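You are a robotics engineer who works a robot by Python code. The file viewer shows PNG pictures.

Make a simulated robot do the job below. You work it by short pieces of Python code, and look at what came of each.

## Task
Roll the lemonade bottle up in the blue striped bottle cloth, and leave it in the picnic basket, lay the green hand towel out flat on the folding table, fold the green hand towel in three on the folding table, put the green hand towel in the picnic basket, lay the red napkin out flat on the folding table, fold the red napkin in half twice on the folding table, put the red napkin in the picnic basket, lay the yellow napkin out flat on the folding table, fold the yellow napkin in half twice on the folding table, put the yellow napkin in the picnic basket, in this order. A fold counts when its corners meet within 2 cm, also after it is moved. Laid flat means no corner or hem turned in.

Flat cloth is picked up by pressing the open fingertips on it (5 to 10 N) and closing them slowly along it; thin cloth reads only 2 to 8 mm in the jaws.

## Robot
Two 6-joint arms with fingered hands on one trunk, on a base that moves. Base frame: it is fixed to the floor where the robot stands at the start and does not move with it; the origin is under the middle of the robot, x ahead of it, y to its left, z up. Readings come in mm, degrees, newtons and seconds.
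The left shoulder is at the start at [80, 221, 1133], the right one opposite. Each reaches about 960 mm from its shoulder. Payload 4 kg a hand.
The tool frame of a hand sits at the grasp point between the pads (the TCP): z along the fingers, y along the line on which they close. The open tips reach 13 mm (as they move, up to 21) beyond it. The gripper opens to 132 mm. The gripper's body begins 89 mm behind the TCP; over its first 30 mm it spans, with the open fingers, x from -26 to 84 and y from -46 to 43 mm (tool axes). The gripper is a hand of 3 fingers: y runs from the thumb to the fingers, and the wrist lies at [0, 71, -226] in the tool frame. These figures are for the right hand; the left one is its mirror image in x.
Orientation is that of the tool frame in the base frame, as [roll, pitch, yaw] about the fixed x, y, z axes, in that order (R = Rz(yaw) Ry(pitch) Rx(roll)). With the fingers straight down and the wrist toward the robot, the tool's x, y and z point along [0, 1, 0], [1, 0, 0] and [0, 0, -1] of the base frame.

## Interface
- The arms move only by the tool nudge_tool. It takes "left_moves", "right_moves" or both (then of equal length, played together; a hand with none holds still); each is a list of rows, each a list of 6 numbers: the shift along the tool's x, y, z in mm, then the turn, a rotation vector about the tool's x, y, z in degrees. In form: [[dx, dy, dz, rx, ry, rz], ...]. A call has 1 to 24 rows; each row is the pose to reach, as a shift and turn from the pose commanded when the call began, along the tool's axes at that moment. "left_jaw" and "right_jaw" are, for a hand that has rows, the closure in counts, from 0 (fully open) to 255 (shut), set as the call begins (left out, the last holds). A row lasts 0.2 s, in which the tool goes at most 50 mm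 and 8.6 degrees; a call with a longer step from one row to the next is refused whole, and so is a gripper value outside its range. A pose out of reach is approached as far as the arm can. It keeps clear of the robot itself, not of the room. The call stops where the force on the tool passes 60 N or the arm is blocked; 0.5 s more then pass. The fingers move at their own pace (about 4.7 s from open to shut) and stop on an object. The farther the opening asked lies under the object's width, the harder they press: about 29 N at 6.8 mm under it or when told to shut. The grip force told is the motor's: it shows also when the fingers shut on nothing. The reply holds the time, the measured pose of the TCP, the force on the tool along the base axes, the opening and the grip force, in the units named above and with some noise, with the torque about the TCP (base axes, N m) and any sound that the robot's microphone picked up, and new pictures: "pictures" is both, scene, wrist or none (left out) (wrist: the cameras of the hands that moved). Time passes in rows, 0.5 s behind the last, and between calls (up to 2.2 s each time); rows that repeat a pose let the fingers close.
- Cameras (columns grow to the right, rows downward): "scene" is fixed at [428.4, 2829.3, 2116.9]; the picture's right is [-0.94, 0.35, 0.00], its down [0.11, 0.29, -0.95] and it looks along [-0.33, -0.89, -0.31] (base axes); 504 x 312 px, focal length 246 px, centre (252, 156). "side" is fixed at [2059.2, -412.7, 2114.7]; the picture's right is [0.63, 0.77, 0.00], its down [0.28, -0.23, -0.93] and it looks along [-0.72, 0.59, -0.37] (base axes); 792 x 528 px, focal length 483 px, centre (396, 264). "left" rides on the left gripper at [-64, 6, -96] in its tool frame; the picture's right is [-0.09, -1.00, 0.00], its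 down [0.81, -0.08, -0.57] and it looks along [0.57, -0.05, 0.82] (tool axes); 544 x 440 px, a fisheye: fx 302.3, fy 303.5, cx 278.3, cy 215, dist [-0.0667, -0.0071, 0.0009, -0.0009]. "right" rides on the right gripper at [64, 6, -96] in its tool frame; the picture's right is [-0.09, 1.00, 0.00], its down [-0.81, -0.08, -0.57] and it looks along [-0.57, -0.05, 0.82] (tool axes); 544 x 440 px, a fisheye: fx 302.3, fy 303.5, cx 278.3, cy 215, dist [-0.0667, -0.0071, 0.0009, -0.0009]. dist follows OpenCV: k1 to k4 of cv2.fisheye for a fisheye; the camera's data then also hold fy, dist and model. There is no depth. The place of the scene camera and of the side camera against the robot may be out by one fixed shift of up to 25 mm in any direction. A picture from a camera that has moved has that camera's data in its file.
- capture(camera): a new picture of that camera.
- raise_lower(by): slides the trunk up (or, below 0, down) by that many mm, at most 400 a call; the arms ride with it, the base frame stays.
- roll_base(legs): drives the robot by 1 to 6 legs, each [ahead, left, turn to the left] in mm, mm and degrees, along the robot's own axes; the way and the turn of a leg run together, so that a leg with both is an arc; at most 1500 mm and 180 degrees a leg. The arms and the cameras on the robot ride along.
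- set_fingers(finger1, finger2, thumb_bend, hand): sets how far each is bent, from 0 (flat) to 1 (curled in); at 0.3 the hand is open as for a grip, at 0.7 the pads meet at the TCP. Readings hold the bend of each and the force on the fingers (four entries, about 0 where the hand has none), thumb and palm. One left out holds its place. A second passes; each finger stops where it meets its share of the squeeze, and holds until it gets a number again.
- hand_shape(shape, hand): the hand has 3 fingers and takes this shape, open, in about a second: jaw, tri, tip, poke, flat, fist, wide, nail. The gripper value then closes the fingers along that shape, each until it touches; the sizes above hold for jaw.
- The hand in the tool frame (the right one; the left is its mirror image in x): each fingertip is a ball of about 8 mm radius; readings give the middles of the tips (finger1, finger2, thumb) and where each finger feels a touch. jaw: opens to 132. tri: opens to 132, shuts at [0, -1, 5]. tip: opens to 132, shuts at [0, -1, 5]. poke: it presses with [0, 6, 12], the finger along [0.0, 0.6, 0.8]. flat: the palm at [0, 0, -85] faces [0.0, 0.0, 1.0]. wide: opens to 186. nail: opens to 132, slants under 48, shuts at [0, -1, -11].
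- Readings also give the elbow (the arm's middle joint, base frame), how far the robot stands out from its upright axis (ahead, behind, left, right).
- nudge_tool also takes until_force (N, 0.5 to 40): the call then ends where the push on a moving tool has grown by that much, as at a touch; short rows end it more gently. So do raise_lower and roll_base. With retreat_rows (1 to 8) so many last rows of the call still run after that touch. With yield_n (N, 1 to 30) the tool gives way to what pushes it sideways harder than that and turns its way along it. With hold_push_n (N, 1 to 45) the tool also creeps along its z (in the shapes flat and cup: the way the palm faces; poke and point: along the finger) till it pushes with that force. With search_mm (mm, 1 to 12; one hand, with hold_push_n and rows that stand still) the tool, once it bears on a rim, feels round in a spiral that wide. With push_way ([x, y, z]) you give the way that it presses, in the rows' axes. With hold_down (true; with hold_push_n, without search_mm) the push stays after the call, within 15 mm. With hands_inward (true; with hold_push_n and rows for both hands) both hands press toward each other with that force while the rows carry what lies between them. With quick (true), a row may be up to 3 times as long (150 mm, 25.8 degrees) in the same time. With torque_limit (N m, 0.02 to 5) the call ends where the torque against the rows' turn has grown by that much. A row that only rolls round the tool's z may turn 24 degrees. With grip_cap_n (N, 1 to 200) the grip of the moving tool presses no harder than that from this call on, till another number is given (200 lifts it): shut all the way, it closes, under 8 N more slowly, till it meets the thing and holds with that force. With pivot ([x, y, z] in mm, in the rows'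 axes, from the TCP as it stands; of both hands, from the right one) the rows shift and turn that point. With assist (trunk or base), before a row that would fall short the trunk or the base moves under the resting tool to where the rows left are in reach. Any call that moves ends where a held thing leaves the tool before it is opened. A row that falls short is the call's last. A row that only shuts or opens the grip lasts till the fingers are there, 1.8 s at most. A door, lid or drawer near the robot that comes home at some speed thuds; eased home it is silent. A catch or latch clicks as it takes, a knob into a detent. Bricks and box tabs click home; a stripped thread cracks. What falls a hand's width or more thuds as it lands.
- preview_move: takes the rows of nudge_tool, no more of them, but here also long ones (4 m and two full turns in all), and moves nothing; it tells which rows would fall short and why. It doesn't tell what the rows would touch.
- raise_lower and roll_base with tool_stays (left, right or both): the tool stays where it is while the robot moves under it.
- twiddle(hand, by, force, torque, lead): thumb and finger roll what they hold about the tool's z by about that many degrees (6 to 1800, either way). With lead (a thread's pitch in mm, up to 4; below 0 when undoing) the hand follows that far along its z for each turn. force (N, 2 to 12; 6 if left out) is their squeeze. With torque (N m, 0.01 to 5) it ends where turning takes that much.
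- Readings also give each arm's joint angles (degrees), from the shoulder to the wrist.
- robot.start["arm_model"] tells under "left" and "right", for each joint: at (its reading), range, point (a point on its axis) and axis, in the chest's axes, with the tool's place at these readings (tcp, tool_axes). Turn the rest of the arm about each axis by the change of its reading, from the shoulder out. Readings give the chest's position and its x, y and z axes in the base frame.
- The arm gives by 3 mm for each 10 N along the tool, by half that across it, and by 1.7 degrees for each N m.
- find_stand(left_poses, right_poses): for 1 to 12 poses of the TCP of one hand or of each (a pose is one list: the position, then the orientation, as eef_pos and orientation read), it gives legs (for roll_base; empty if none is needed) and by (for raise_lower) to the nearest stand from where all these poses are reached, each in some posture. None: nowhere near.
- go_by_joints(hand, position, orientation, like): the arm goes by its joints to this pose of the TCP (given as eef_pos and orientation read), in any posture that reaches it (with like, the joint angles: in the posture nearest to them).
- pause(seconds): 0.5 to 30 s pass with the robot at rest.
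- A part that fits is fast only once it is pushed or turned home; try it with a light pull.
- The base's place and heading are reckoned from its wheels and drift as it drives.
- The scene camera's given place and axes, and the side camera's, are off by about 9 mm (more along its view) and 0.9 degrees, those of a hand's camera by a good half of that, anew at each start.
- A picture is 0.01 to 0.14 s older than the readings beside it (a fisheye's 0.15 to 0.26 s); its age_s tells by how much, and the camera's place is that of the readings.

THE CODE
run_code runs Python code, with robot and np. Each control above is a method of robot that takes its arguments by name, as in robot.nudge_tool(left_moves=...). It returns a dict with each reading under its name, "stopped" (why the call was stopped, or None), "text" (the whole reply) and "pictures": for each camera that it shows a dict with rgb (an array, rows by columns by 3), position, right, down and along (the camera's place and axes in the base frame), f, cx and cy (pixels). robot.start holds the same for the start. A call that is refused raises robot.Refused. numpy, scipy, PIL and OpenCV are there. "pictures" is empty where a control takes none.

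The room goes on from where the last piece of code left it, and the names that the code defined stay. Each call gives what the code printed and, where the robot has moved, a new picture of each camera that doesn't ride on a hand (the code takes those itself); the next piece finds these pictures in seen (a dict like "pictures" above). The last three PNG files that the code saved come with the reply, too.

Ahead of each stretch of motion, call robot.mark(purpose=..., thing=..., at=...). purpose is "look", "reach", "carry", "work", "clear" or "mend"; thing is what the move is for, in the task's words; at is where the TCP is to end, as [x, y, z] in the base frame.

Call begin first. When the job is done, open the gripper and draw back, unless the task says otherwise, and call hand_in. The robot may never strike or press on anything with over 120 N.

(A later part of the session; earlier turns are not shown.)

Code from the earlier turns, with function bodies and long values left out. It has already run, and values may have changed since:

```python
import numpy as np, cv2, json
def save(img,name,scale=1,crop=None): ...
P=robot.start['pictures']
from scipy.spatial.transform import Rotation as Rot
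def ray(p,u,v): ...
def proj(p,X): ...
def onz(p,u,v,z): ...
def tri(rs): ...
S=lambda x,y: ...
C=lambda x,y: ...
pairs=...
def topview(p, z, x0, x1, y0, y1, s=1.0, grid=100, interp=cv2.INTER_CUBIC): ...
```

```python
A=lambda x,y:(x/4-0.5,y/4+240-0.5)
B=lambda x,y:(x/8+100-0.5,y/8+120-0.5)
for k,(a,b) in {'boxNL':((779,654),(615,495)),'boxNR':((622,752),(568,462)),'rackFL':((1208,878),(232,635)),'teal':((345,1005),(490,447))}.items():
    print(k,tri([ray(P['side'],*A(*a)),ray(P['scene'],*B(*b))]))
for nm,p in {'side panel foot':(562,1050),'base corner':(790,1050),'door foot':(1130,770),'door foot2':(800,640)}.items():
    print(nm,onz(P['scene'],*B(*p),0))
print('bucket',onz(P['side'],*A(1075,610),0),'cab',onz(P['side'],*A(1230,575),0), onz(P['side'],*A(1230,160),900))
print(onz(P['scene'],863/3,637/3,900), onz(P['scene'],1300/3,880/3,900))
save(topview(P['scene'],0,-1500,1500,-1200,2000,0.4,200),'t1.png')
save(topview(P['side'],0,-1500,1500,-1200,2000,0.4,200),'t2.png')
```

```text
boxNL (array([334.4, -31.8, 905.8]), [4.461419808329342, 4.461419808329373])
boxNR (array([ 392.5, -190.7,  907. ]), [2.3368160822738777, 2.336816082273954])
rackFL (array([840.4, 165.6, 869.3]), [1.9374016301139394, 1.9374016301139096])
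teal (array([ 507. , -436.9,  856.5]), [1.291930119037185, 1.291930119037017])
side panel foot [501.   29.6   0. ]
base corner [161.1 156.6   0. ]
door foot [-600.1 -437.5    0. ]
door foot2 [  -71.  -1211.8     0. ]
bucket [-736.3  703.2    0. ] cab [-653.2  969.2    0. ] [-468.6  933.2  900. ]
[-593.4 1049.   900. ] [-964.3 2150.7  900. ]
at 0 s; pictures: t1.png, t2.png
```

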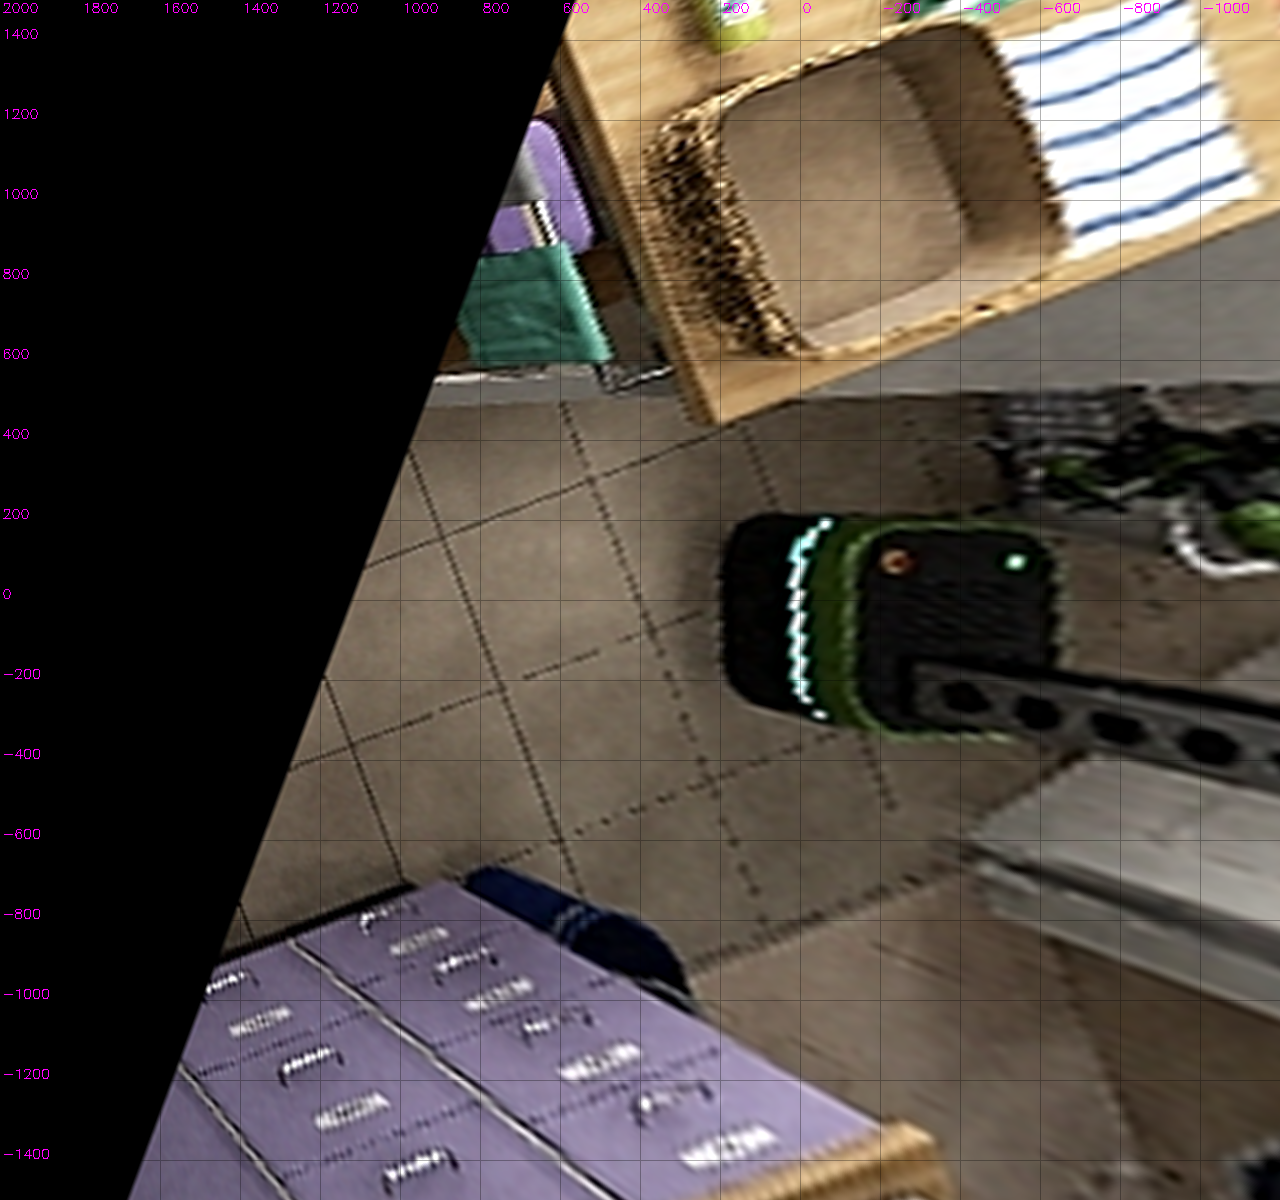

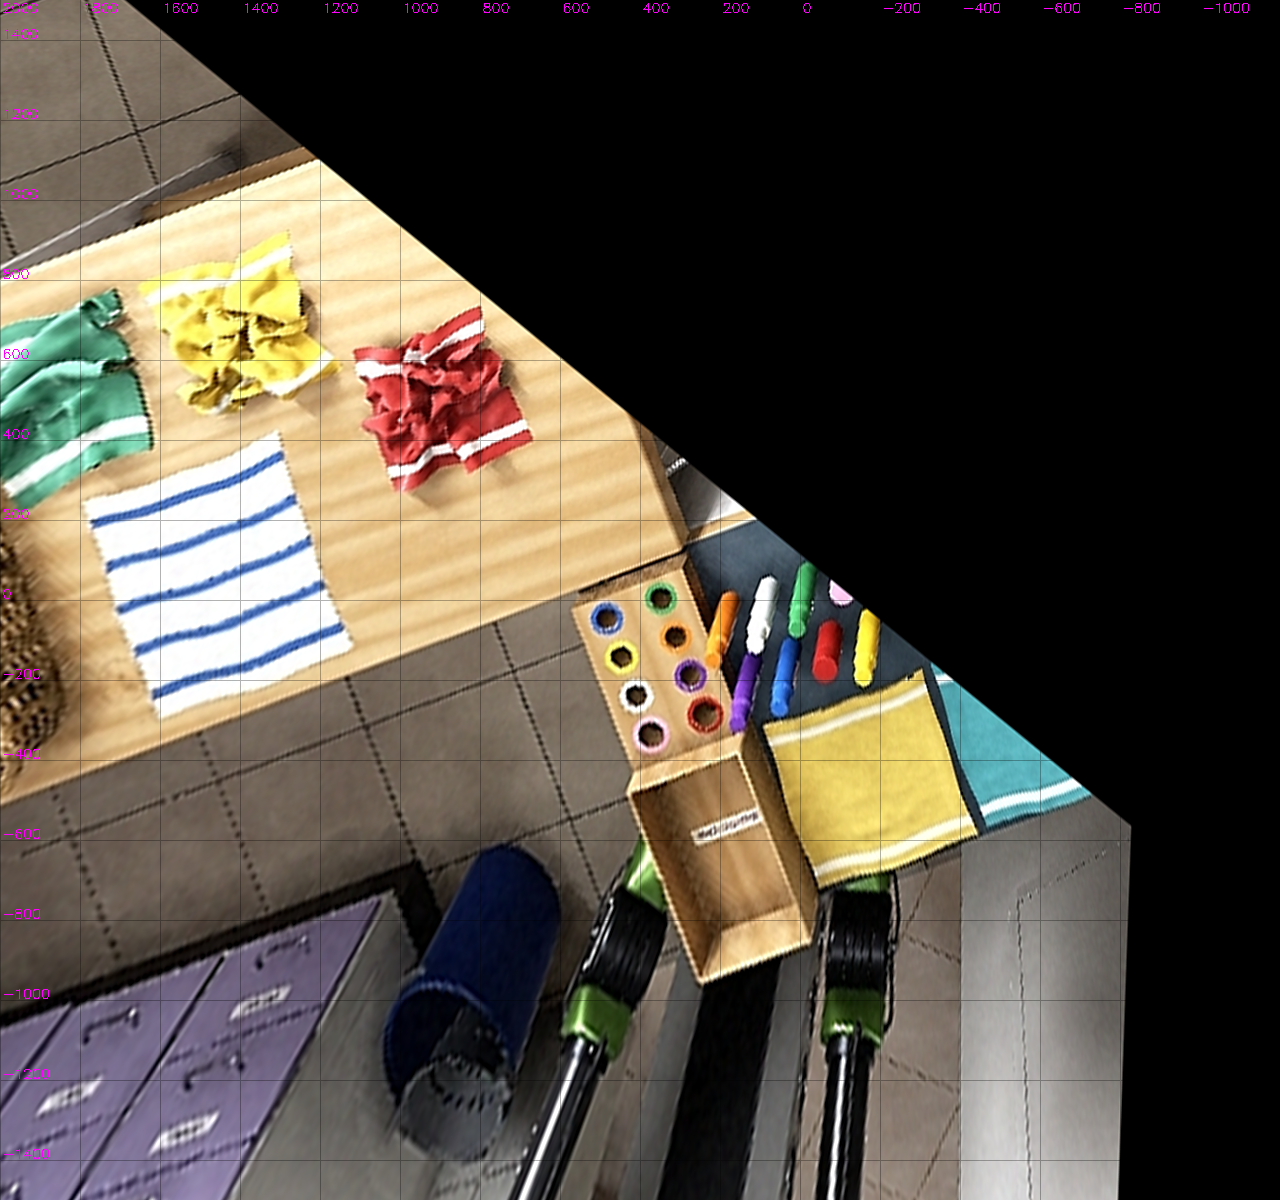

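```python
TH=np.radians(20.6); TO=np.array([915.,8.,0])
def RT(): return np.array([[np.cos(TH),-np.sin(TH),0],[np.sin(TH),np.cos(TH),0],[0,0,1]])
def W(p): return np.asarray(p,float)@RT().T+TO      # table -> base frame
def T(p): return (np.asarray(p,float)-TO)@RT()       # base -> table frame
def tview(p,z,x0,x1,y0,y1,s=1.0,grid=50,interp=cv2.INTER_CUBIC,gain=1.0):
    xs=np.arange(x1,x0,-1/s); ys=np.arange(y1,y0,-1/s)
    X,Y=np.meshgrid(xs,ys,indexing='ij')
    pts=W(np.stack([X,Y,np.full_like(X,z)],-1))
    uv=proj(p,pts).astype(np.float32)
    im=np.ascontiguousarray(cv2.remap(p['rgb'],uv[...,0],uv[...,1],interp))
    if gain!=1: im=np.clip(im.astype(float)*gain,0,255).astype(np.uint8)
    if grid:
        ov=im.copy()
        for x in range(int(np.ceil(x0/grid))*grid,int(x1)+1,grid):
            r=int(round((x1-x)*s)); cv2.line(ov,(0,r),(im.shape[1],r),(0,0,0),1)
            for q in(im,ov): cv2.putText(q,str(x),(2,r-2),0,0.45,(255,0,255),1)
        for y in range(int(np.ceil(y0/grid))*grid,int(y1)+1,grid):
            c=int(round((y1-y)*s)); cv2.line(ov,(c,0),(c,im.shape[0]),(0,0,0),1)
            for q in(im,ov): cv2.putText(q,str(y),(c+2,12),0,0.45,(255,0,255),1)
        im=cv2.addWeighted(im,0.75,ov,0.25,0)
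    return im
save(tview(P['side'],866,-100,800,-50,1450,0.95,100),'t1.png')
save(tview(P['scene'],866,-100,800,-50,1450,0.95,100),'t2.png')
AM=robot.start['arm_model']
def fk(side,q):
    m=AM[side]; R=np.eye(3); t=np.zeros(3); pts=[]
    for i in range(7):
        a=np.array(m['axis'][i]); p=np.array(m['point'][i])
        pts.append(R@p+t)
        if i==2: continue
        Ri=Rot.from_rotvec(a/np.linalg.norm(a)*np.radians(q[i]-m['at'][i])).as_matrix()
        t=t+R@(p-Ri@p); R=R@Ri
    return R@np.array(m['tcp'])+t, R@np.array(m['tool_axes']).T, pts
from scipy.optimize import least_squares
def ik(side,p,Rm,q0):
    idx=[0,1,3,4,5,6]; rg=np.array(AM[side]['range'])[idx]
    def f(x):
        q=np.zeros(7); q[idx]=x; pp,RR,_=fk(side,q)
        return np.r_[pp-p,300*Rot.from_matrix(RR@Rm.T).as_rotvec()]
    x0=np.clip(np.array(q0,float)[idx],rg[:,0]+1e-3,rg[:,1]-1e-3)
    s=least_squares(f,x0,bounds=(rg[:,0],rg[:,1]),max_nfev=60)
    q=np.zeros(7); q[idx]=s.x
    return q,np.linalg.norm(s.fun)
def Rdown(yaw,tilt=0,tiltdir=0):
    # yaw: direction (deg) of tool y (thumb->fingers); tilt: fingers lean toward tiltdir
    y=np.array([np.cos(np.radians(yaw)),np.sin(np.radians(yaw)),0]); z=np.array([0,0,-1.])
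    R=np.stack([np.cross(y,z),y,z],1)
    ax=np.array([np.sin(np.radians(tiltdir)),-np.cos(np.radians(tiltdir)),0])
    return Rot.from_rotvec(ax*np.radians(tilt)).as_matrix()@R
print(Rdown(0), Rdown(0,30,0)[:,2])
for side,sg in(('right',-1),('left',1)):
  for H in(1350,1500):
    for x in (400,550,700):
        q=AM[side]['at']; out=[]
        for yaw in range(0,-sg*-1*0+181,30):
            q,e=ik(side,np.array([x,sg*150,865-H]),Rdown(yaw*sg*-1),q)
            out.append(f"{yaw*-sg}:{np.round(q[[0,1,3,4,5,6]]).astype(int).tolist()}{'' if e<1 else ' X%d'%e}")
        print(side,H,x,*out)
```

```text
[[ 0.  1.  0.]
 [ 1.  0.  0.]
 [ 0.  0. -1.]] [ 0.5  0.  -0.9]
right 1350 400 0:[-14, -15, 116, 10, -115, 19] X160 30:[-11, -14, 116, -14, -115, -27] X156 60:[-14, -10, 117, -32, -115, -63] X109 90:[-21, -6, 119, -42, -115, -89] X40 120:[-25, -7, 123, -42, -107, -111] 150:[-22, -12, 128, -30, -89, -135] 180:[-16, -16, 131, -10, -77, -165]
right 1350 550 0:[-7, 64, 2, 5, -115, 8] X88 30:[-11, 64, 2, -13, -115, -19] X90 60:[-15, 63, 2, -28, -107, -44] X104 90:[-17, 62, 2, -38, -95, -66] X128 120:[-18, 62, 2, -42, -79, -89] X156 150:[-16, 62, 2, -36, -62, -118] X182 180:[-10, 62, 2, -11, -48, -164] X198
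right 1350 700 0:[-6, 64, 12, 4, -114, 6] X17 30:[-9, 63, 12, -14, -111, -22] X13 60:[-11, 67, 4, -29, -99, -46] 90:[-13, 67, 2, -39, -85, -68] X23 120:[-13, 66, 2, -43, -68, -91] X51 150:[-11, 66, 2, -35, -50, -120] X75 180:[-7, 66, 2, -8, -38, -168] X88
right 1500 400 0:[-11, -1, 85, 8, -115, 14] X63 30:[-14, -1, 85, -11, -115, -19] X60 60:[-19, -1, 90, -28, -115, -48] X22 90:[-24, -4, 95, -38, -106, -72] 120:[-25, -10, 101, -40, -87, -94] 150:[-22, -15, 105, -33, -67, -121] 180:[-16, -18, 107, -13, -51, -160]
right 1500 550 0:[-7, 33, 42, 5, -115, 8] X11 30:[-11, 30, 47, -13, -115, -21] X8 60:[-15, 25, 57, -29, -110, -49] 90:[-17, 18, 67, -38, -97, -74] 120:[-17, 12, 76, -39, -80, -99] 150:[-14, 7, 82, -31, -62, -128] 180:[-10, 4, 86, -8, -51, -167]
right 1500 700 0:[-6, 53, 12, 4, -97, 5] X69 30:[-9, 53, 12, -14, -95, -19] X66 60:[-11, 52, 12, -29, -87, -41] X52 90:[-13, 51, 12, -40, -74, -62] X30 120:[-13, 50, 12, -46, -57, -83] X5 150:[-11, 54, 2, -48, -35, -103] X13 180:[-7, 53, 2, -16, -18, -160] X24
left 1350 400 0:[-14, -15, 116, 10, -115, 19] X160 -30:[-11, -14, 116, -14, -115, -27] X156 -60:[-14, -10, 116, -32, -115, -63] X110 -90:[-21, -6, 119, -42, -115, -89] X41 -120:[-25, -7, 123, -42, -107, -111] -150:[-22, -12, 128, -31, -89, -135] -180:[-16, -16, 131, -10, -77, -165]
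left 1350 550 0:[-8, 64, 2, 5, -115, 8] X88 -30:[-11, 64, 2, -13, -115, -19] X90 -60:[-15, 63, 2, -28, -107, -44] X104 -90:[-17, 62, 2, -38, -95, -66] X127 -120:[-18, 62, 2, -42, -80, -89] X155 -150:[-16, 62, 2, -37, -62, -118] X182 -180:[-11, 62, 2, -11, -48, -163] X198
left 1350 700 0:[-6, 64, 12, 4, -114, 6] X17 -30:[-9, 63, 12, -14, -111, -22] X14 -60:[-11, 67, 4, -29, -99, -46] -90:[-13, 67, 2, -39, -85, -68] X23 -120:[-13, 66, 2, -43, -68, -91] X51 -150:[-11, 66, 2, -36, -50, -120] X75 -180:[-7, 66, 2, -8, -38, -167] X88
left 1500 400 0:[-11, -1, 84, 8, -115, 14] X63 -30:[-14, -1, 85, -11, -115, -19] X60 -60:[-19, -1, 90, -28, -115, -48] X22 -90:[-24, -4, 95, -38, -106, -72] -120:[-25, -10, 101, -40, -87, -94] -150:[-22, -15, 105, -34, -67, -121] -180:[-16, -18, 107, -13, -51, -160]
left 1500 550 0:[-8, 33, 42, 5, -115, 8] X11 -30:[-11, 31, 47, -13, -115, -20] X8 -60:[-15, 25, 57, -29, -110, -49] -90:[-17, 18, 67, -38, -97, -74] -120:[-17, 12, 76, -39, -80, -99] -150:[-15, 7, 82, -31, -62, -128] -180:[-10, 4, 86, -8, -51, -167]
left 1500 700 0:[-6, 53, 12, 4, -97, 5] X69 -30:[-9, 53, 12, -14, -95, -19] X66 -60:[-11, 52, 12, -29, -87, -41] X52 -90:[-13, 51, 12, -40, -74, -62] X30 -120:[-13, 50, 12, -46, -58, -83] X5 -150:[-11, 54, 2, -49, -35, -103] X13 -180:[-7, 53, 2, -16, -18, -159] X24
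at 0 s; pictures: t1.png, t2.png
```

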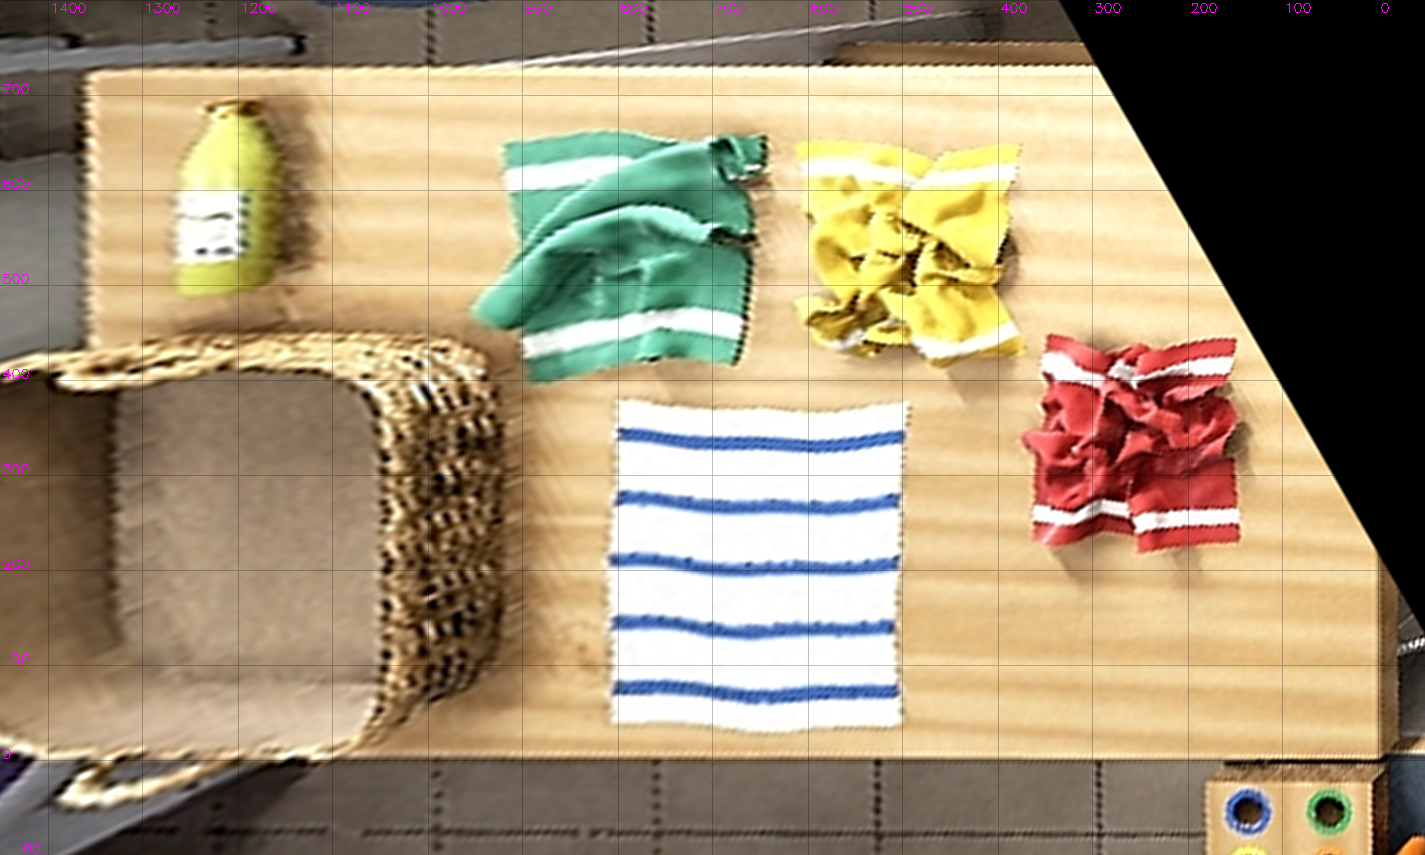

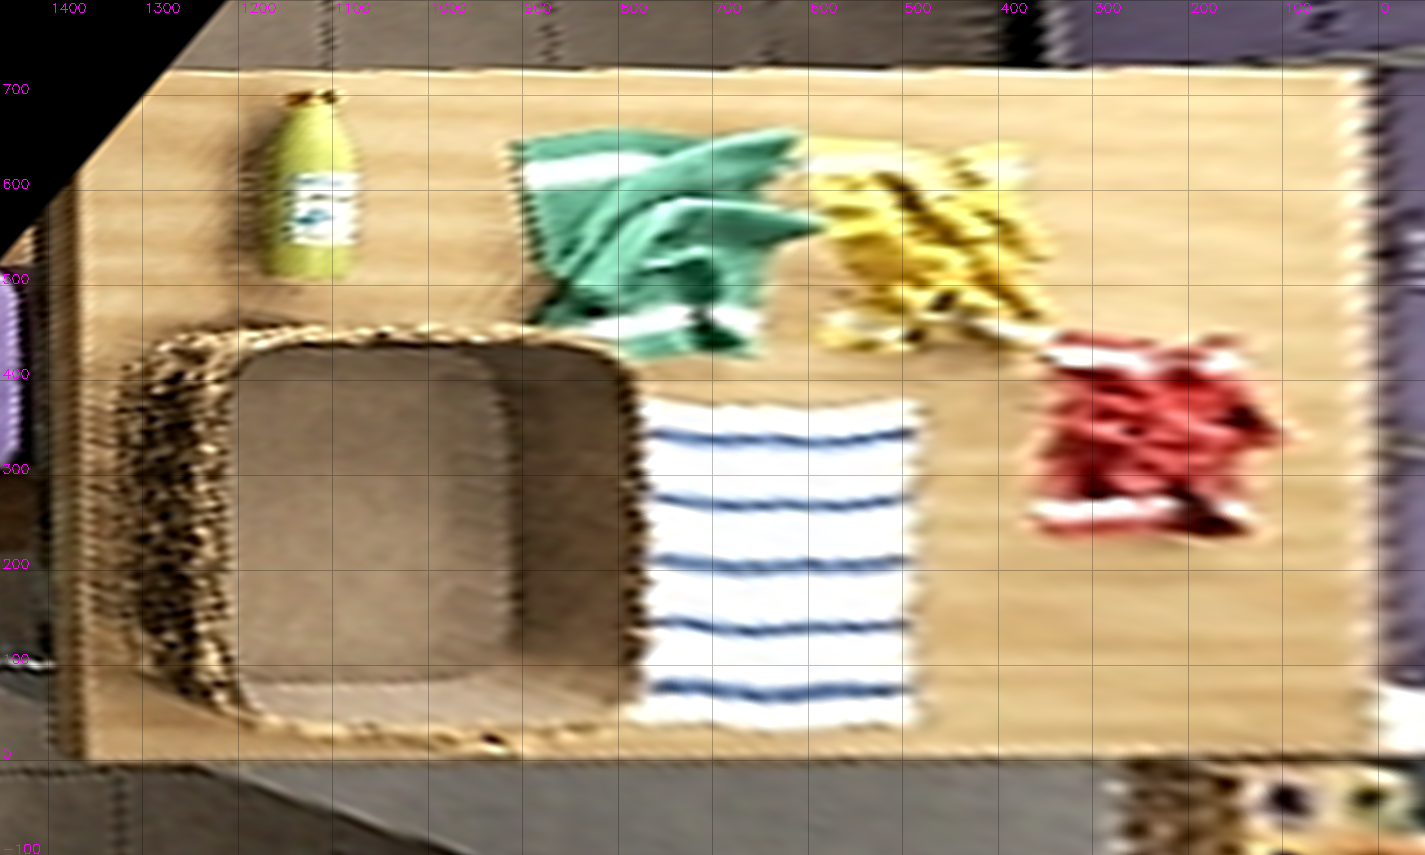

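```python
print('panel foot',T(onz(P['left'],205/1.4,132/1.4,0)))
def qs(q): return np.round(np.array(q)[[0,1,3,4,5,6]]).astype(int).tolist()
def ik_multi(side,p,Rm,seeds=None):
    best=None
    for s in (seeds or [[0,10,0,80,0,-50,-140],[0,10,0,80,0,-50,140],[0,10,0,80,0,-60,0],[0,40,0,50,0,-30,-100]]):
        q,e=ik(side,p,Rm,s)
        if best is None or e<best[1]-0.5: best=(q,e)
    return best
def test(side,stand,H,p,Rm,seeds=None):
    q,e=ik_multi(side,np.array([p[0]-stand[0],p[1]-stand[1],p[2]-H]),Rm,seeds)
    el=fk(side,q)[2][3]+[stand[0],stand[1],H]
    return f"{qs(q)} e={e:.0f} elbow={np.round(el)}"
for stand in[(-270,720),(-270,660)]:
  for H in(1330,1400,1460):
    print(stand,H)
    for t in(20,35): print(' pick',t,test('left',stand,H,(570,1165,890),Rdown(-90,t,0)))
    print(' place',test('left',stand,H,(195,670,890),Rdown(-180,35,-90)))
    for u in(45,250,450):
        print(' L',u,test('left',stand,H,(u,760,865),Rdown(180)),' R',test('right',stand,H,(u,540,865),Rdown(180)))
```

```text
panel foot [-351.  173.    0.]
(-270, 720) 1330
 pick 20 [13, 66, 12, -43, -56, -78] e=15 elbow=[ 157. 1020. 1212.]
 pick 35 [14, 49, 40, -40, -54, -77] e=0 elbow=[ 108. 1014. 1115.]
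 place [-24, -2, 119, 9, -66, -142] e=0 elbow=[-170.  931.  954.]
 L 45 [-47, -17, 135, -28, -89, -140] e=0 elbow=[-241.  995.  960.]  R [-14, -31, 144, -9, -75, -167] e=0 elbow=[-345.  462.  988.]
 L 250 [-26, 8, 109, -17, -81, -157] e=0 elbow=[-108.  901.  965.]  R [-7, 3, 116, -6, -79, -172] e=10 elbow=[-137.  507.  958.]
 L 450 [-18, 37, 65, -12, -64, -161] e=0 elbow=[  53.  864. 1055.]  R [-5, 32, 73, -6, -66, -172] e=15 elbow=[  41.  520. 1035.]
(-270, 720) 1400
 pick 20 [13, 60, 12, -46, -51, -72] e=37 elbow=[ 144. 1018. 1249.]
 pick 35 [14, 57, 12, -54, -40, -57] e=6 elbow=[ 135. 1021. 1231.]
 place [-24, -5, 110, 10, -55, -145] e=0 elbow=[-186.  939. 1023.]
 L 45 [-48, -20, 126, -29, -78, -133] e=0 elbow=[-255. 1011. 1035.]  R [-14, -33, 134, -10, -62, -165] e=0 elbow=[-359.  459. 1065.]
 L 250 [-26, 6, 101, -17, -70, -153] e=0 elbow=[-125.  909. 1031.]  R [-7, 0, 108, -6, -67, -172] e=5 elbow=[-157.  504. 1025.]
 L 450 [-18, 37, 53, -14, -53, -158] e=0 elbow=[  53.  864. 1125.]  R [-5, 32, 63, -6, -55, -172] e=10 elbow=[  36.  519. 1101.]
(-270, 720) 1460
 pick 20 [13, 56, 12, -49, -46, -67] e=60 elbow=[ 132. 1016. 1283.]
 pick 35 [14, 53, 12, -59, -36, -50] e=34 elbow=[ 121. 1019. 1266.]
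 place [-24, -5, 100, 11, -45, -147] e=0 elbow=[-189.  940. 1083.]
 L 45 [-48, -21, 116, -30, -69, -128] e=0 elbow=[-258. 1014. 1096.]  R [-14, -33, 123, -11, -52, -163] e=0 elbow=[-358.  459. 1125.]
 L 250 [-26, 5, 92, -19, -61, -150] e=0 elbow=[-130.  911. 1090.]  R [-7, -1, 99, -5, -58, -172] e=2 elbow=[-163.  503. 1085.]
 L 450 [-18, 41, 37, -17, -40, -153] e=0 elbow=[  69.  859. 1201.]  R [-5, 33, 50, -6, -43, -172] e=6 elbow=[  45.  519. 1168.]
(-270, 660) 1330
 pick 20 [17, 66, 12, -42, -52, -81] e=27 elbow=[ 150.  989. 1213.]
 pick 35 [19, 56, 27, -40, -46, -77] e=0 elbow=[ 123.  987. 1153.]
 place [-15, -5, 122, 17, -68, -152] e=0 elbow=[-187.  880.  953.]
 L 45 [-36, -24, 140, -22, -83, -148] e=0 elbow=[-286.  951.  972.]  R [-31, -26, 142, -20, -81, -152] e=0 elbow=[-303.  372.  977.]
 L 250 [-18, 5, 113, -12, -80, -164] e=0 elbow=[-123.  859.  960.]  R [-15, 4, 114, -10, -80, -167] e=0 elbow=[-128.  457.  959.]
 L 450 [-12, 34, 70, -8, -65, -167] e=0 elbow=[  46.  831. 1043.]  R [-10, 34, 71, -7, -65, -169] e=0 elbow=[  44.  481. 1040.]
(-270, 660) 1400
 pick 20 [18, 61, 12, -46, -47, -75] e=49 elbow=[ 137.  986. 1250.]
 pick 35 [19, 58, 12, -52, -36, -61] e=21 elbow=[ 128.  990. 1233.]
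 place [-15, -8, 113, 18, -57, -156] e=0 elbow=[-205.  885. 1023.]
 L 45 [-36, -27, 130, -24, -71, -143] e=0 elbow=[-301.  962. 1048.]  R [-31, -29, 131, -21, -68, -147] e=0 elbow=[-318.  363. 1054.]
 L 250 [-18, 2, 105, -12, -69, -161] e=0 elbow=[-142.  865. 1027.]  R [-15, 1, 106, -10, -68, -164] e=0 elbow=[-147.  452. 1026.]
 L 450 [-12, 34, 59, -9, -54, -165] e=0 elbow=[  43.  831. 1110.]  R [-10, 33, 61, -8, -54, -168] e=0 elbow=[  41.  481. 1107.]
(-270, 660) 1460
 pick 20 [18, 56, 12, -49, -43, -70] e=73 elbow=[ 125.  983. 1284.]
 pick 35 [19, 53, 12, -58, -32, -54] e=48 elbow=[ 115.  986. 1268.]
 place [-15, -8, 103, 21, -47, -160] e=0 elbow=[-209.  886. 1084.]
 L 45 [-36, -27, 120, -25, -62, -138] e=0 elbow=[-303.  963. 1109.]  R [-31, -29, 121, -23, -59, -143] e=0 elbow=[-319.  362. 1114.]
 L 250 [-18, 1, 96, -13, -59, -159] e=0 elbow=[-148.  867. 1086.]  R [-15, 0, 97, -11, -59, -162] e=0 elbow=[-153.  450. 1086.]
 L 450 [-12, 36, 45, -11, -42, -162] e=0 elbow=[  54.  829. 1180.]  R [-10, 35, 47, -9, -43, -165] e=0 elbow=[  51.  482. 1176.]
at 0 s; pictures: none, as the robot has not moved
```

```python
from scipy.spatial.transform import Slerp
ST={'r':robot.start}; CMD={}; LOG=[]
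def meas(h,r=None):
    r=r or ST['r']
    return T(r[h+'_eef_pos']), RT().T@Rot.from_euler('xyz',r[h+'_orientation'],degrees=True).as_matrix()
def sync(hs=('left','right')):
    for h in hs: CMD[h]=meas(h)
def base():
    x,y,hd=ST['r']['robot x, y, heading']; p=T([x,y,0]); return p[0],p[1],hd-np.degrees(TH)
def show(hs=('left','right')):
    r=ST['r']
    if r.get('stopped'): print('STOPPED',r['stopped'])
    for h in hs:
        p,R=meas(h); F=np.array(r[h+'_contact_force'])@RT()
        print(h,'p',p,'z',np.round(R[:,2],2).tolist(),'yaw %.0f'%np.degrees(np.arctan2(R[1,1],R[0,1])),'F',F,'open',r[h+'_opening'],'grip',r[h+'_gripper_force'],'ff',r[h+'_finger forces'],'q',qs(r[h+'_joint angles']))
    ex=[l for l in r['text'].split('\n') if not l.startswith(('left_','right_','clock','trunk','robot x','stands','chest','at '))]
    if any(ex): print('  >>',ex)
def drive_leg(u,v,hd):
    bu,bv,bh=base(); dth=np.radians(hd-bh); d=np.array([u-bu,v-bv])
    a=np.radians(bh)+dth/2; k=np.sinc(dth/2/np.pi)
    return [float((np.cos(a)*d[0]+np.sin(a)*d[1])/k),float((-np.sin(a)*d[0]+np.cos(a)*d[1])/k),float(hd-bh)]
def mark(purpose,thing,at): robot.mark(purpose=purpose,thing=thing,at=[float(x) for x in W(at)])
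leg=drive_leg(-890,660,0); print(leg)
mark('reach','lemonade bottle',[570,1165,890])
ST['r']=robot.roll_base(legs=[leg]); sync(); show(); print(base())
```

```text
[-90.9243604121377, 335.07688482624445, 20.8]
left p [-552.1  681.5  309.7] z [-0.0, -0.0, -1.0] yaw 1 F [-0.2  0.3  0.1] open 131.9 grip 0.0 ff [0.1, 0.1, 0.0, 0.0, 0.0, 0.0] q [-31, 18, 32, 20, -85, 23]
right p [-546.4  423.9  276.8] z [0.0, -0.0, -1.0] yaw 1 F [ 0.5 -0.3 -0.3] open 131.9 grip 0.0 ff [0.0, 0.0, 0.0, 0.0, 0.1, 0.0] q [3, 13, 30, -2, -83, -2]
(np.float64(-887.2216134584011), np.float64(652.5883147990556), np.float64(0.7999999999999972))
at 2 s; pictures: scene, side
```

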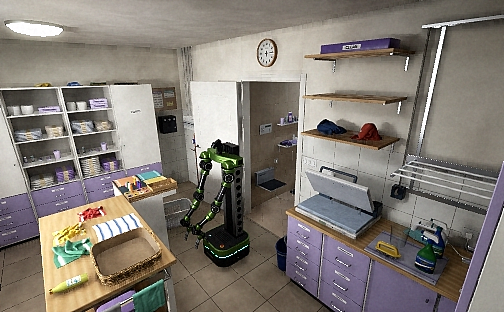

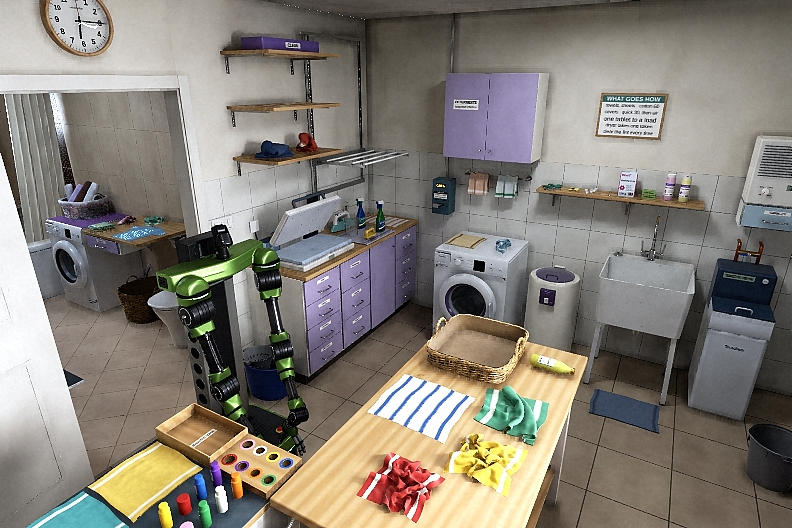

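```python
from scipy.interpolate import PchipInterpolator
def ang(A,B): return np.degrees(Rot.from_matrix(A.T@B).magnitude())
def plan(L=None,R=None,step=40,rstep=7.5,smooth=True,start=None):
    wp={h:[(start or CMD)[h]]+[(np.array(p,float),Rm) for p,Rm in w] for h,w in(('left',L),('right',R)) if w}
    n=len(next(iter(wp.values())))
    steps=np.broadcast_to(step,(n-1,))
    seg=[max(1e-3,max(max(np.linalg.norm(w[i+1][0]-w[i][0])/steps[i],ang(w[i][1],w[i+1][1])/rstep) for w in wp.values())) for i in range(n-1)]
    t=np.r_[0,np.cumsum(seg)]; N=max(1,int(np.ceil(t[-1]-1e-6)))
    while True:
        ts=np.linspace(0,t[-1],N+1); out={}; ok=True
        for h,w in wp.items():
            Ps=np.array([a for a,b in w])
            ps=PchipInterpolator(t,Ps)(ts) if smooth and n>2 else np.stack([np.interp(ts,t,Ps[:,k]) for k in range(3)],1)
            Rs=Slerp(t,Rot.from_matrix([b for a,b in w]))(np.clip(ts,0,t[-1])).as_matrix()
            if np.linalg.norm(np.diff(ps,axis=0),axis=1).max()>49 or max(ang(Rs[i],Rs[i+1]) for i in range(N))>8.4: ok=False
            out[h]=list(zip(ps[1:],Rs[1:]))
        if ok: return out
        N+=1
def chest(dH=0):
    r=ST['r']; return T(r['chest position'])+[0,0,dH], RT().T@np.array(r['chest axes']).T
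def check(pl,dH=0,dB=(0,0),every=3,q0=None,quiet=False):
    c,Rc=chest(dH); c=c+[dB[0],dB[1],0]; res={}
    for h,ps in pl.items():
        q=np.array((q0 or {}).get(h,ST['r'][h+'_joint angles'])); worst=0; jump=0; lines=[]
        for i,(p,Rm) in enumerate(ps):
            qn,e=ik(h,Rc.T@(p-c),Rc.T@Rm,q); jump=max(jump,np.abs(qn-q).max()); q=qn; worst=max(worst,e)
            if not quiet and(i%every==0 or i==len(ps)-1 or e>2): lines.append(f"  {i} {np.round(p)} {qs(q)} e={e:.0f} elbow={np.round(Rc@fk(h,q)[2][3]+c)}")
        print(h,'rows',len(ps),'worst %.1f'%worst,'maxjump %.0f'%jump,'end',qs(q)); 
        if lines: print('\n'.join(lines))
        res[h]=q
    return res
def rows_of(h,ps):
    p0,R0=CMD[h]
    return [[float(x) for x in np.r_[R0.T@(p-p0),np.degrees(Rot.from_matrix(R0.T@Rm).as_rotvec())]] for p,Rm in ps]
def run(pl,jl=None,jr=None,pics='none',**kw):
    N=len(next(iter(pl.values()))); nch=int(np.ceil(N/24)); cut=np.round(np.linspace(0,N,nch+1)).astype(int)
    for k in range(nch):
        a={h+'_moves':rows_of(h,ps[cut[k]:cut[k+1]]) for h,ps in pl.items()}
        if k==0:
            if jl is not None: a['left_jaw']=int(jl)
            if jr is not None: a['right_jaw']=int(jr)
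        if k==nch-1 and pics!='none': a['pictures']=pics
        r=robot.nudge_tool(**a,**kw); ST['r']=r
        for h,ps in pl.items(): CMD[h]=ps[cut[k+1]-1]
        if r['stopped']:
            sync(list(pl)); break
    return r
def go(L=None,R=None,step=40,rstep=7.5,smooth=True,hold=0,**kw):
    pl=plan(L,R,step,rstep,smooth)
    for h in pl: pl[h]=pl[h]+[pl[h][-1]]*hold
    return run(pl,**kw)
bu,bv,_=base(); dH=200
st={h:(CMD[h][0]+[0,0,dH],CMD[h][1]) for h in CMD}
Lw=[((bu+420,bv+170,720),Rdown(-50,15,0)),((bu+560,bv+330,1090),Rdown(-90,35,0))]
Rw=[((bu+420,bv-210,700),Rdown(90,10,0)),((bu+430,bv-150,1070),Rdown(175,10,0))]
pl=plan(Lw,Rw,step=45,rstep=8,start=st); check(pl,dH=dH);
```

```text
left rows 22 worst 0.9 maxjump 8 end [4, 20, 132, -40, -108, -110]
  0 [-547.  693.  521.] [-31, 14, 40, 16, -90, 22] e=0 elbow=[-701.  815.  979.]
  3 [-529.  728.  565.] [-29, 6, 61, 4, -103, 12] e=0 elbow=[-746.  844.  963.]
  6 [-506.  766.  623.] [-26, 0, 79, -8, -111, -4] e=0 elbow=[-779.  864.  957.]
  9 [-479.  805.  689.] [-22, -4, 94, -21, -115, -25] e=0 elbow=[-802.  875.  955.]
  12 [-450.  846.  765.] [-17, -5, 107, -33, -115, -45] e=0 elbow=[-811.  879.  955.]
  15 [-414.  890.  858.] [-11, -3, 119, -42, -112, -67] e=0 elbow=[-797.  877.  956.]
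  18 [-373.  935.  968.] [-4, 5, 129, -45, -109, -89] e=0 elbow=[-745.  876.  962.]
  21 [-327.  983. 1090.] [4, 20, 132, -40, -108, -110] e=0 elbow=[-652.  894.  992.]
right rows 22 worst 17.2 maxjump 10 end [-15, 12, 147, -17, -112, -172]
  0 [-536.  424.  490.] [1, 11, 37, -6, -87, -6] e=0 elbow=[-699.  439.  973.]
  3 [-508.  427.  538.] [-5, 4, 57, -19, -95, -21] e=0 elbow=[-743.  445.  962.]
  6 [-485.  432.  599.] [-9, -2, 76, -30, -98, -41] e=0 elbow=[-784.  443.  957.]
  9 [-470.  439.  668.] [-12, -8, 93, -39, -95, -63] e=0 elbow=[-822.  435.  957.]
  12 [-465.  448.  746.] [-14, -13, 110, -42, -89, -87] e=0 elbow=[-852.  427.  959.]
  15 [-461.  462.  841.] [-16, -14, 126, -40, -86, -115] e=0 elbow=[-859.  423.  960.]
  18 [-458.  481.  950.] [-16, -8, 141, -30, -92, -145] e=0 elbow=[-823.  434.  957.]
  20 [-457.  495. 1029.] [-16, 3, 147, -21, -103, -164] e=6 elbow=[-753.  455.  961.]
  21 [-457.  503. 1070.] [-15, 12, 147, -17, -112, -172] e=17 elbow=[-698.  471.  975.]
at 2 s; pictures: none, as the robot has not moved
```

```python
dH=230
st={h:(CMD[h][0]+[0,0,dH],CMD[h][1]) for h in CMD}
Lw=[((bu+430,bv+170,740),Rdown(-55,20,0)),((bu+620,bv+370,1090),Rdown(-90,35,0))]
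Rw=[((bu+420,bv-210,720),Rdown(85,10,0)),((bu+470,bv-170,1050),Rdown(165,15,0))]
pl=plan(Lw,Rw,step=45,rstep=8,start=st); res=check(pl,dH=dH,quiet=True)
mark('reach','lemonade bottle',[570,1165,890])
ST['r']=robot.raise_lower(by=dH); sync(); show()
r=go(Lw,Rw,step=45,rstep=8,pics='wrist'); show(); print(base(),chest()[0])
save(np.hstack([r['pictures']['left']['rgb'],r['pictures']['right']['rgb']]),'c.png',1.4)
```

```text
left rows 23 worst 0.0 maxjump 8 end [9, 23, 119, -35, -99, -106]
right rows 23 worst 0.0 maxjump 9 end [-12, 2, 144, -20, -93, -161]
left p [-551.6  680.9  539.1] z [-0.0, 0.0, -1.0] yaw 1 F [ 0.1  0.2 -0.3] open 131.9 grip 0.0 ff [0.1, 0.1, 0.0, 0.0, 0.1, 0.0] q [-31, 18, 32, 20, -85, 23]
right p [-546.2  423.1  505.3] z [-0.0, 0.0, -1.0] yaw 1 F [-0.  -0.1 -0.5] open 131.9 grip 0.2 ff [0.0, 0.1, 0.0, 0.0, 0.0, 0.1] q [3, 13, 30, -2, -83, -2]
left p [-267.8 1023.8 1090.4] z [0.58, -0.0, -0.82] yaw -90 F [ 1.5 -0.9  0.7] open 131.9 grip 0.1 ff [0.0, 0.1, 0.0, 0.0, 0.1, 0.1] q [10, 22, 119, -34, -99, -106]
right p [-417.2  484.5 1051.3] z [0.26, -0.0, -0.97] yaw 165 F [ 0.3 -1.2 -1.6] open 131.9 grip 0.0 ff [0.1, 0.1, 0.1, 0.0, 0.0, 0.0] q [-13, 2, 144, -21, -94, -161]
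  >> ["left joints allow a turn about the tool's z of: [70.0, -20.0]", "right joints allow a turn about the tool's z of: [50.0, -10.0]"]
(np.float64(-887.0576391751463), np.float64(652.740342541363), np.float64(0.6999999999999993)) [-887.6  656.6 1362.5]
at 11 s; pictures: scene, side, c.png
```

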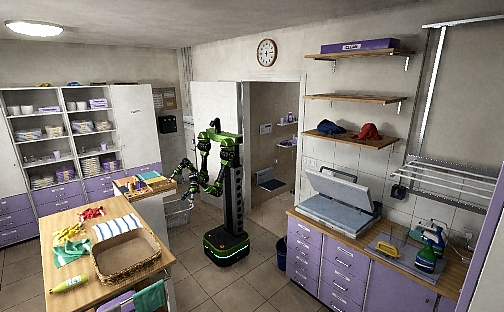

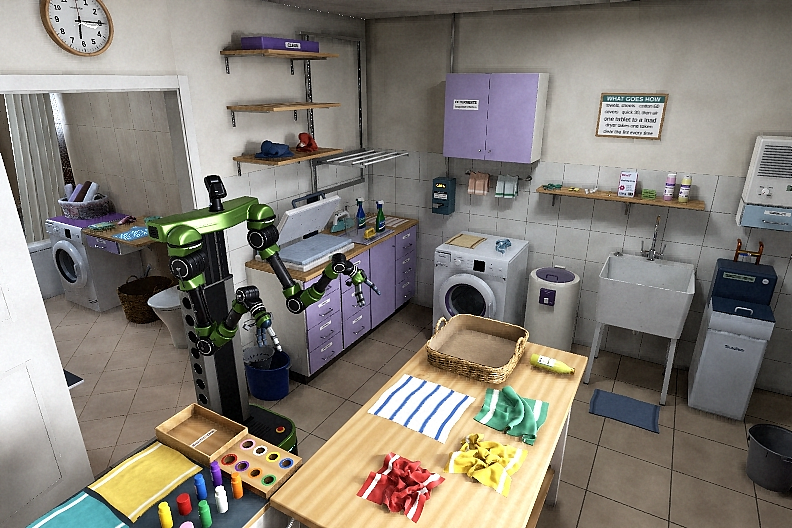

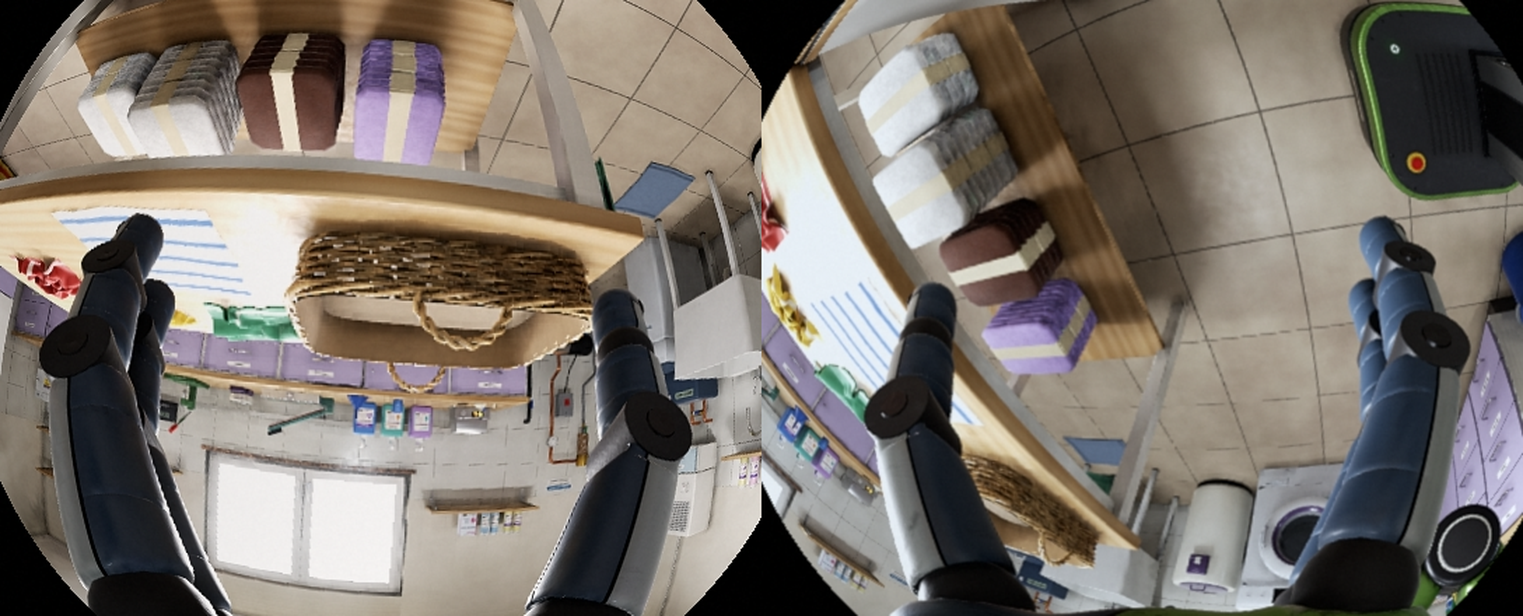

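```python
PL,PR=r['pictures']['left'],r['pictures']['right']
lp=lambda x,y:(x/1.4-0.5,y/1.4-0.5); rp=lambda x,y:(x/1.4-544.5,y/1.4-0.5)
def ttri(*a):
    X,e=tri([ray(p,*uv) for p,uv in a]); return T(X),np.round(e,1)
print('table corner L top',ttri((PL,lp(643,233)),(PR,rp(1137,547))))
print('shelf corner',ttri((PL,lp(513,2)),(PR,rp(1163,352))))
print('handle top',ttri((PL,lp(468,348)),(P['side'],S(680,97))))
print('far handle top',ttri((PL,lp(417,390)),(P['side'],S(948,168))))
def overlay(p,pts,scale=2,col=(255,0,0)):
    im=cv2.resize(p['rgb'],None,fx=scale,fy=scale,interpolation=cv2.INTER_CUBIC)
    for uv in proj(p,W(pts)): cv2.circle(im,(int((uv[0]+.5)*scale),int((uv[1]+.5)*scale)),2,col,-1)
    return im
pts=[(0,v,860) for v in range(0,1361,40)]+[(u,1360,860) for u in range(0,720,40)]+[(35,497,860),(35,805,860),(375,805,860),(375,497,860)]
save(overlay(PL,pts),'a.png'); save(overlay(PR,pts),'b.png')
```

```text
table corner L top (array([  17.2, 1379.7,  859.7]), array([2.9, 2.9]))
shelf corner (array([  53.2, 1280.1,  241.1]), array([7.6, 7.6]))
handle top (array([  77.7, 1133.8, 1012.9]), array([4., 4.]))
far handle top (array([ 457. , 1128.9, 1011.2]), array([2.4, 2.4]))
at 11 s; pictures: a.png, b.png
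```

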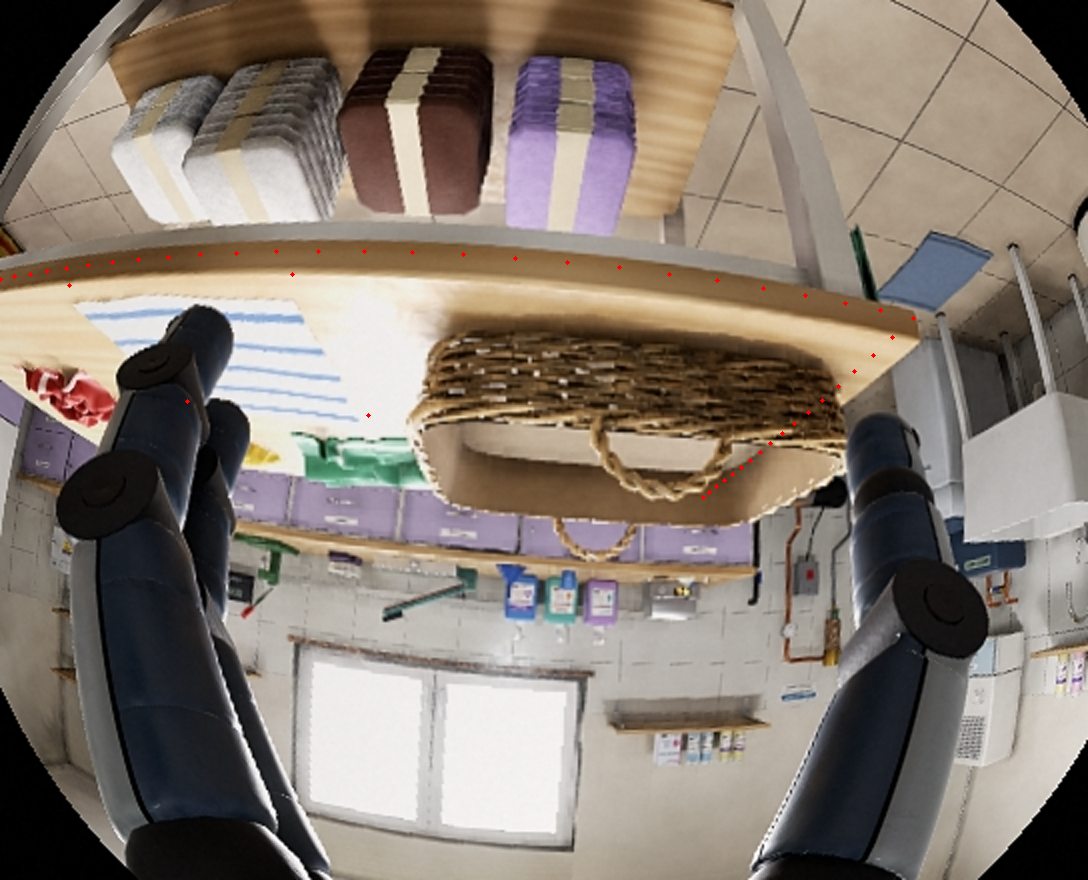

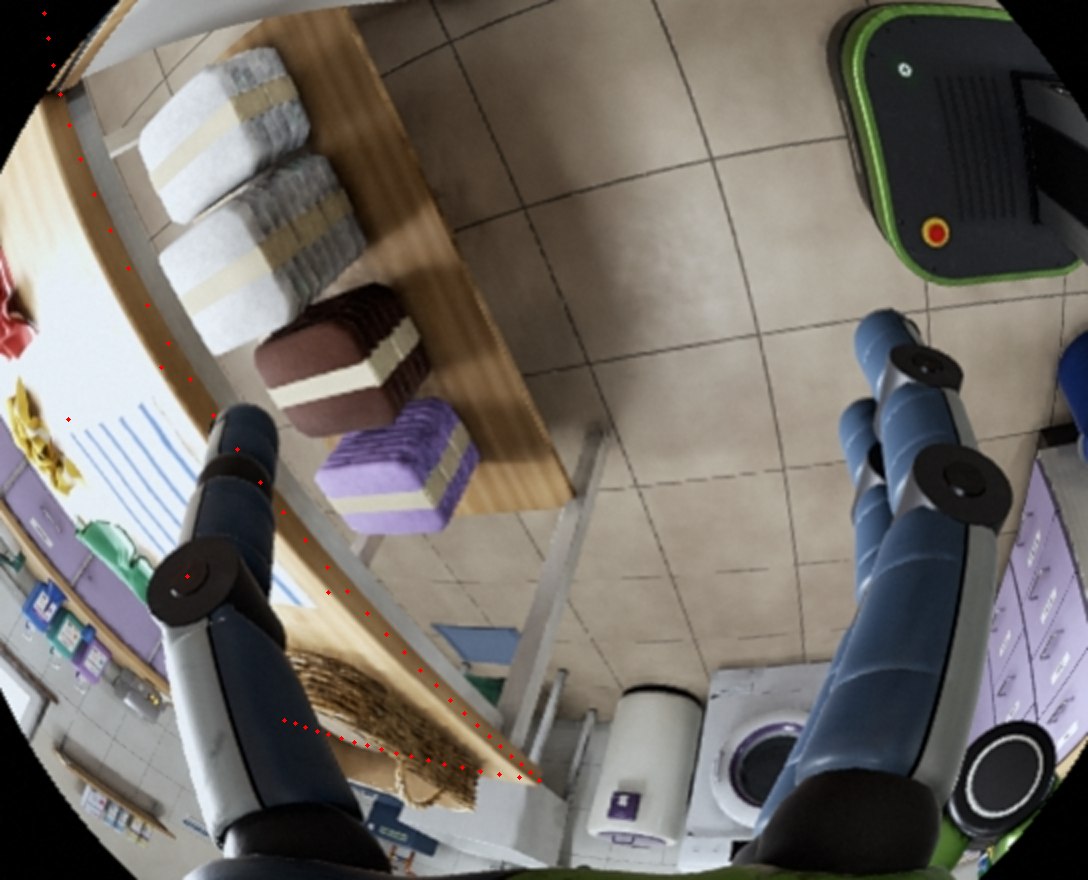

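```python
mark('reach','lemonade bottle',[570,1165,890])
ST['r']=robot.roll_base(legs=[drive_leg(-250,665,0)]); sync(); show(); print(base(),chest()[0])
def cap(c):
    r=robot.capture(camera=c); return r['pictures'][c]
PL,PR=cap('left'),cap('right')
save(PL['rgb'],'a.png',2); save(PR['rgb'],'b.png',2)
```

```text
left p [ 364.1 1028.6 1089.6] z [0.57, -0.01, -0.82] yaw -91 F [1.3 0.  0.6] open 131.9 grip 0.0 ff [0.0, 0.1, 0.0, 0.0, 0.0, 0.0] q [10, 23, 119, -34, -99, -106]
right p [ 208.3  491.2 1050.6] z [0.26, -0.0, -0.97] yaw 164 F [ 0.2 -0.9 -0.9] open 131.9 grip 0.0 ff [0.0, 0.1, 0.0, 0.0, 0.0, 0.1] q [-13, 2, 144, -21, -94, -161]
(np.float64(-261.7066102253201), np.float64(667.9909356902775), np.float64(0.1999999999999993)) [-260.2  668.7 1362.5]
at 16 s; pictures: scene, side, a.png, b.png
```

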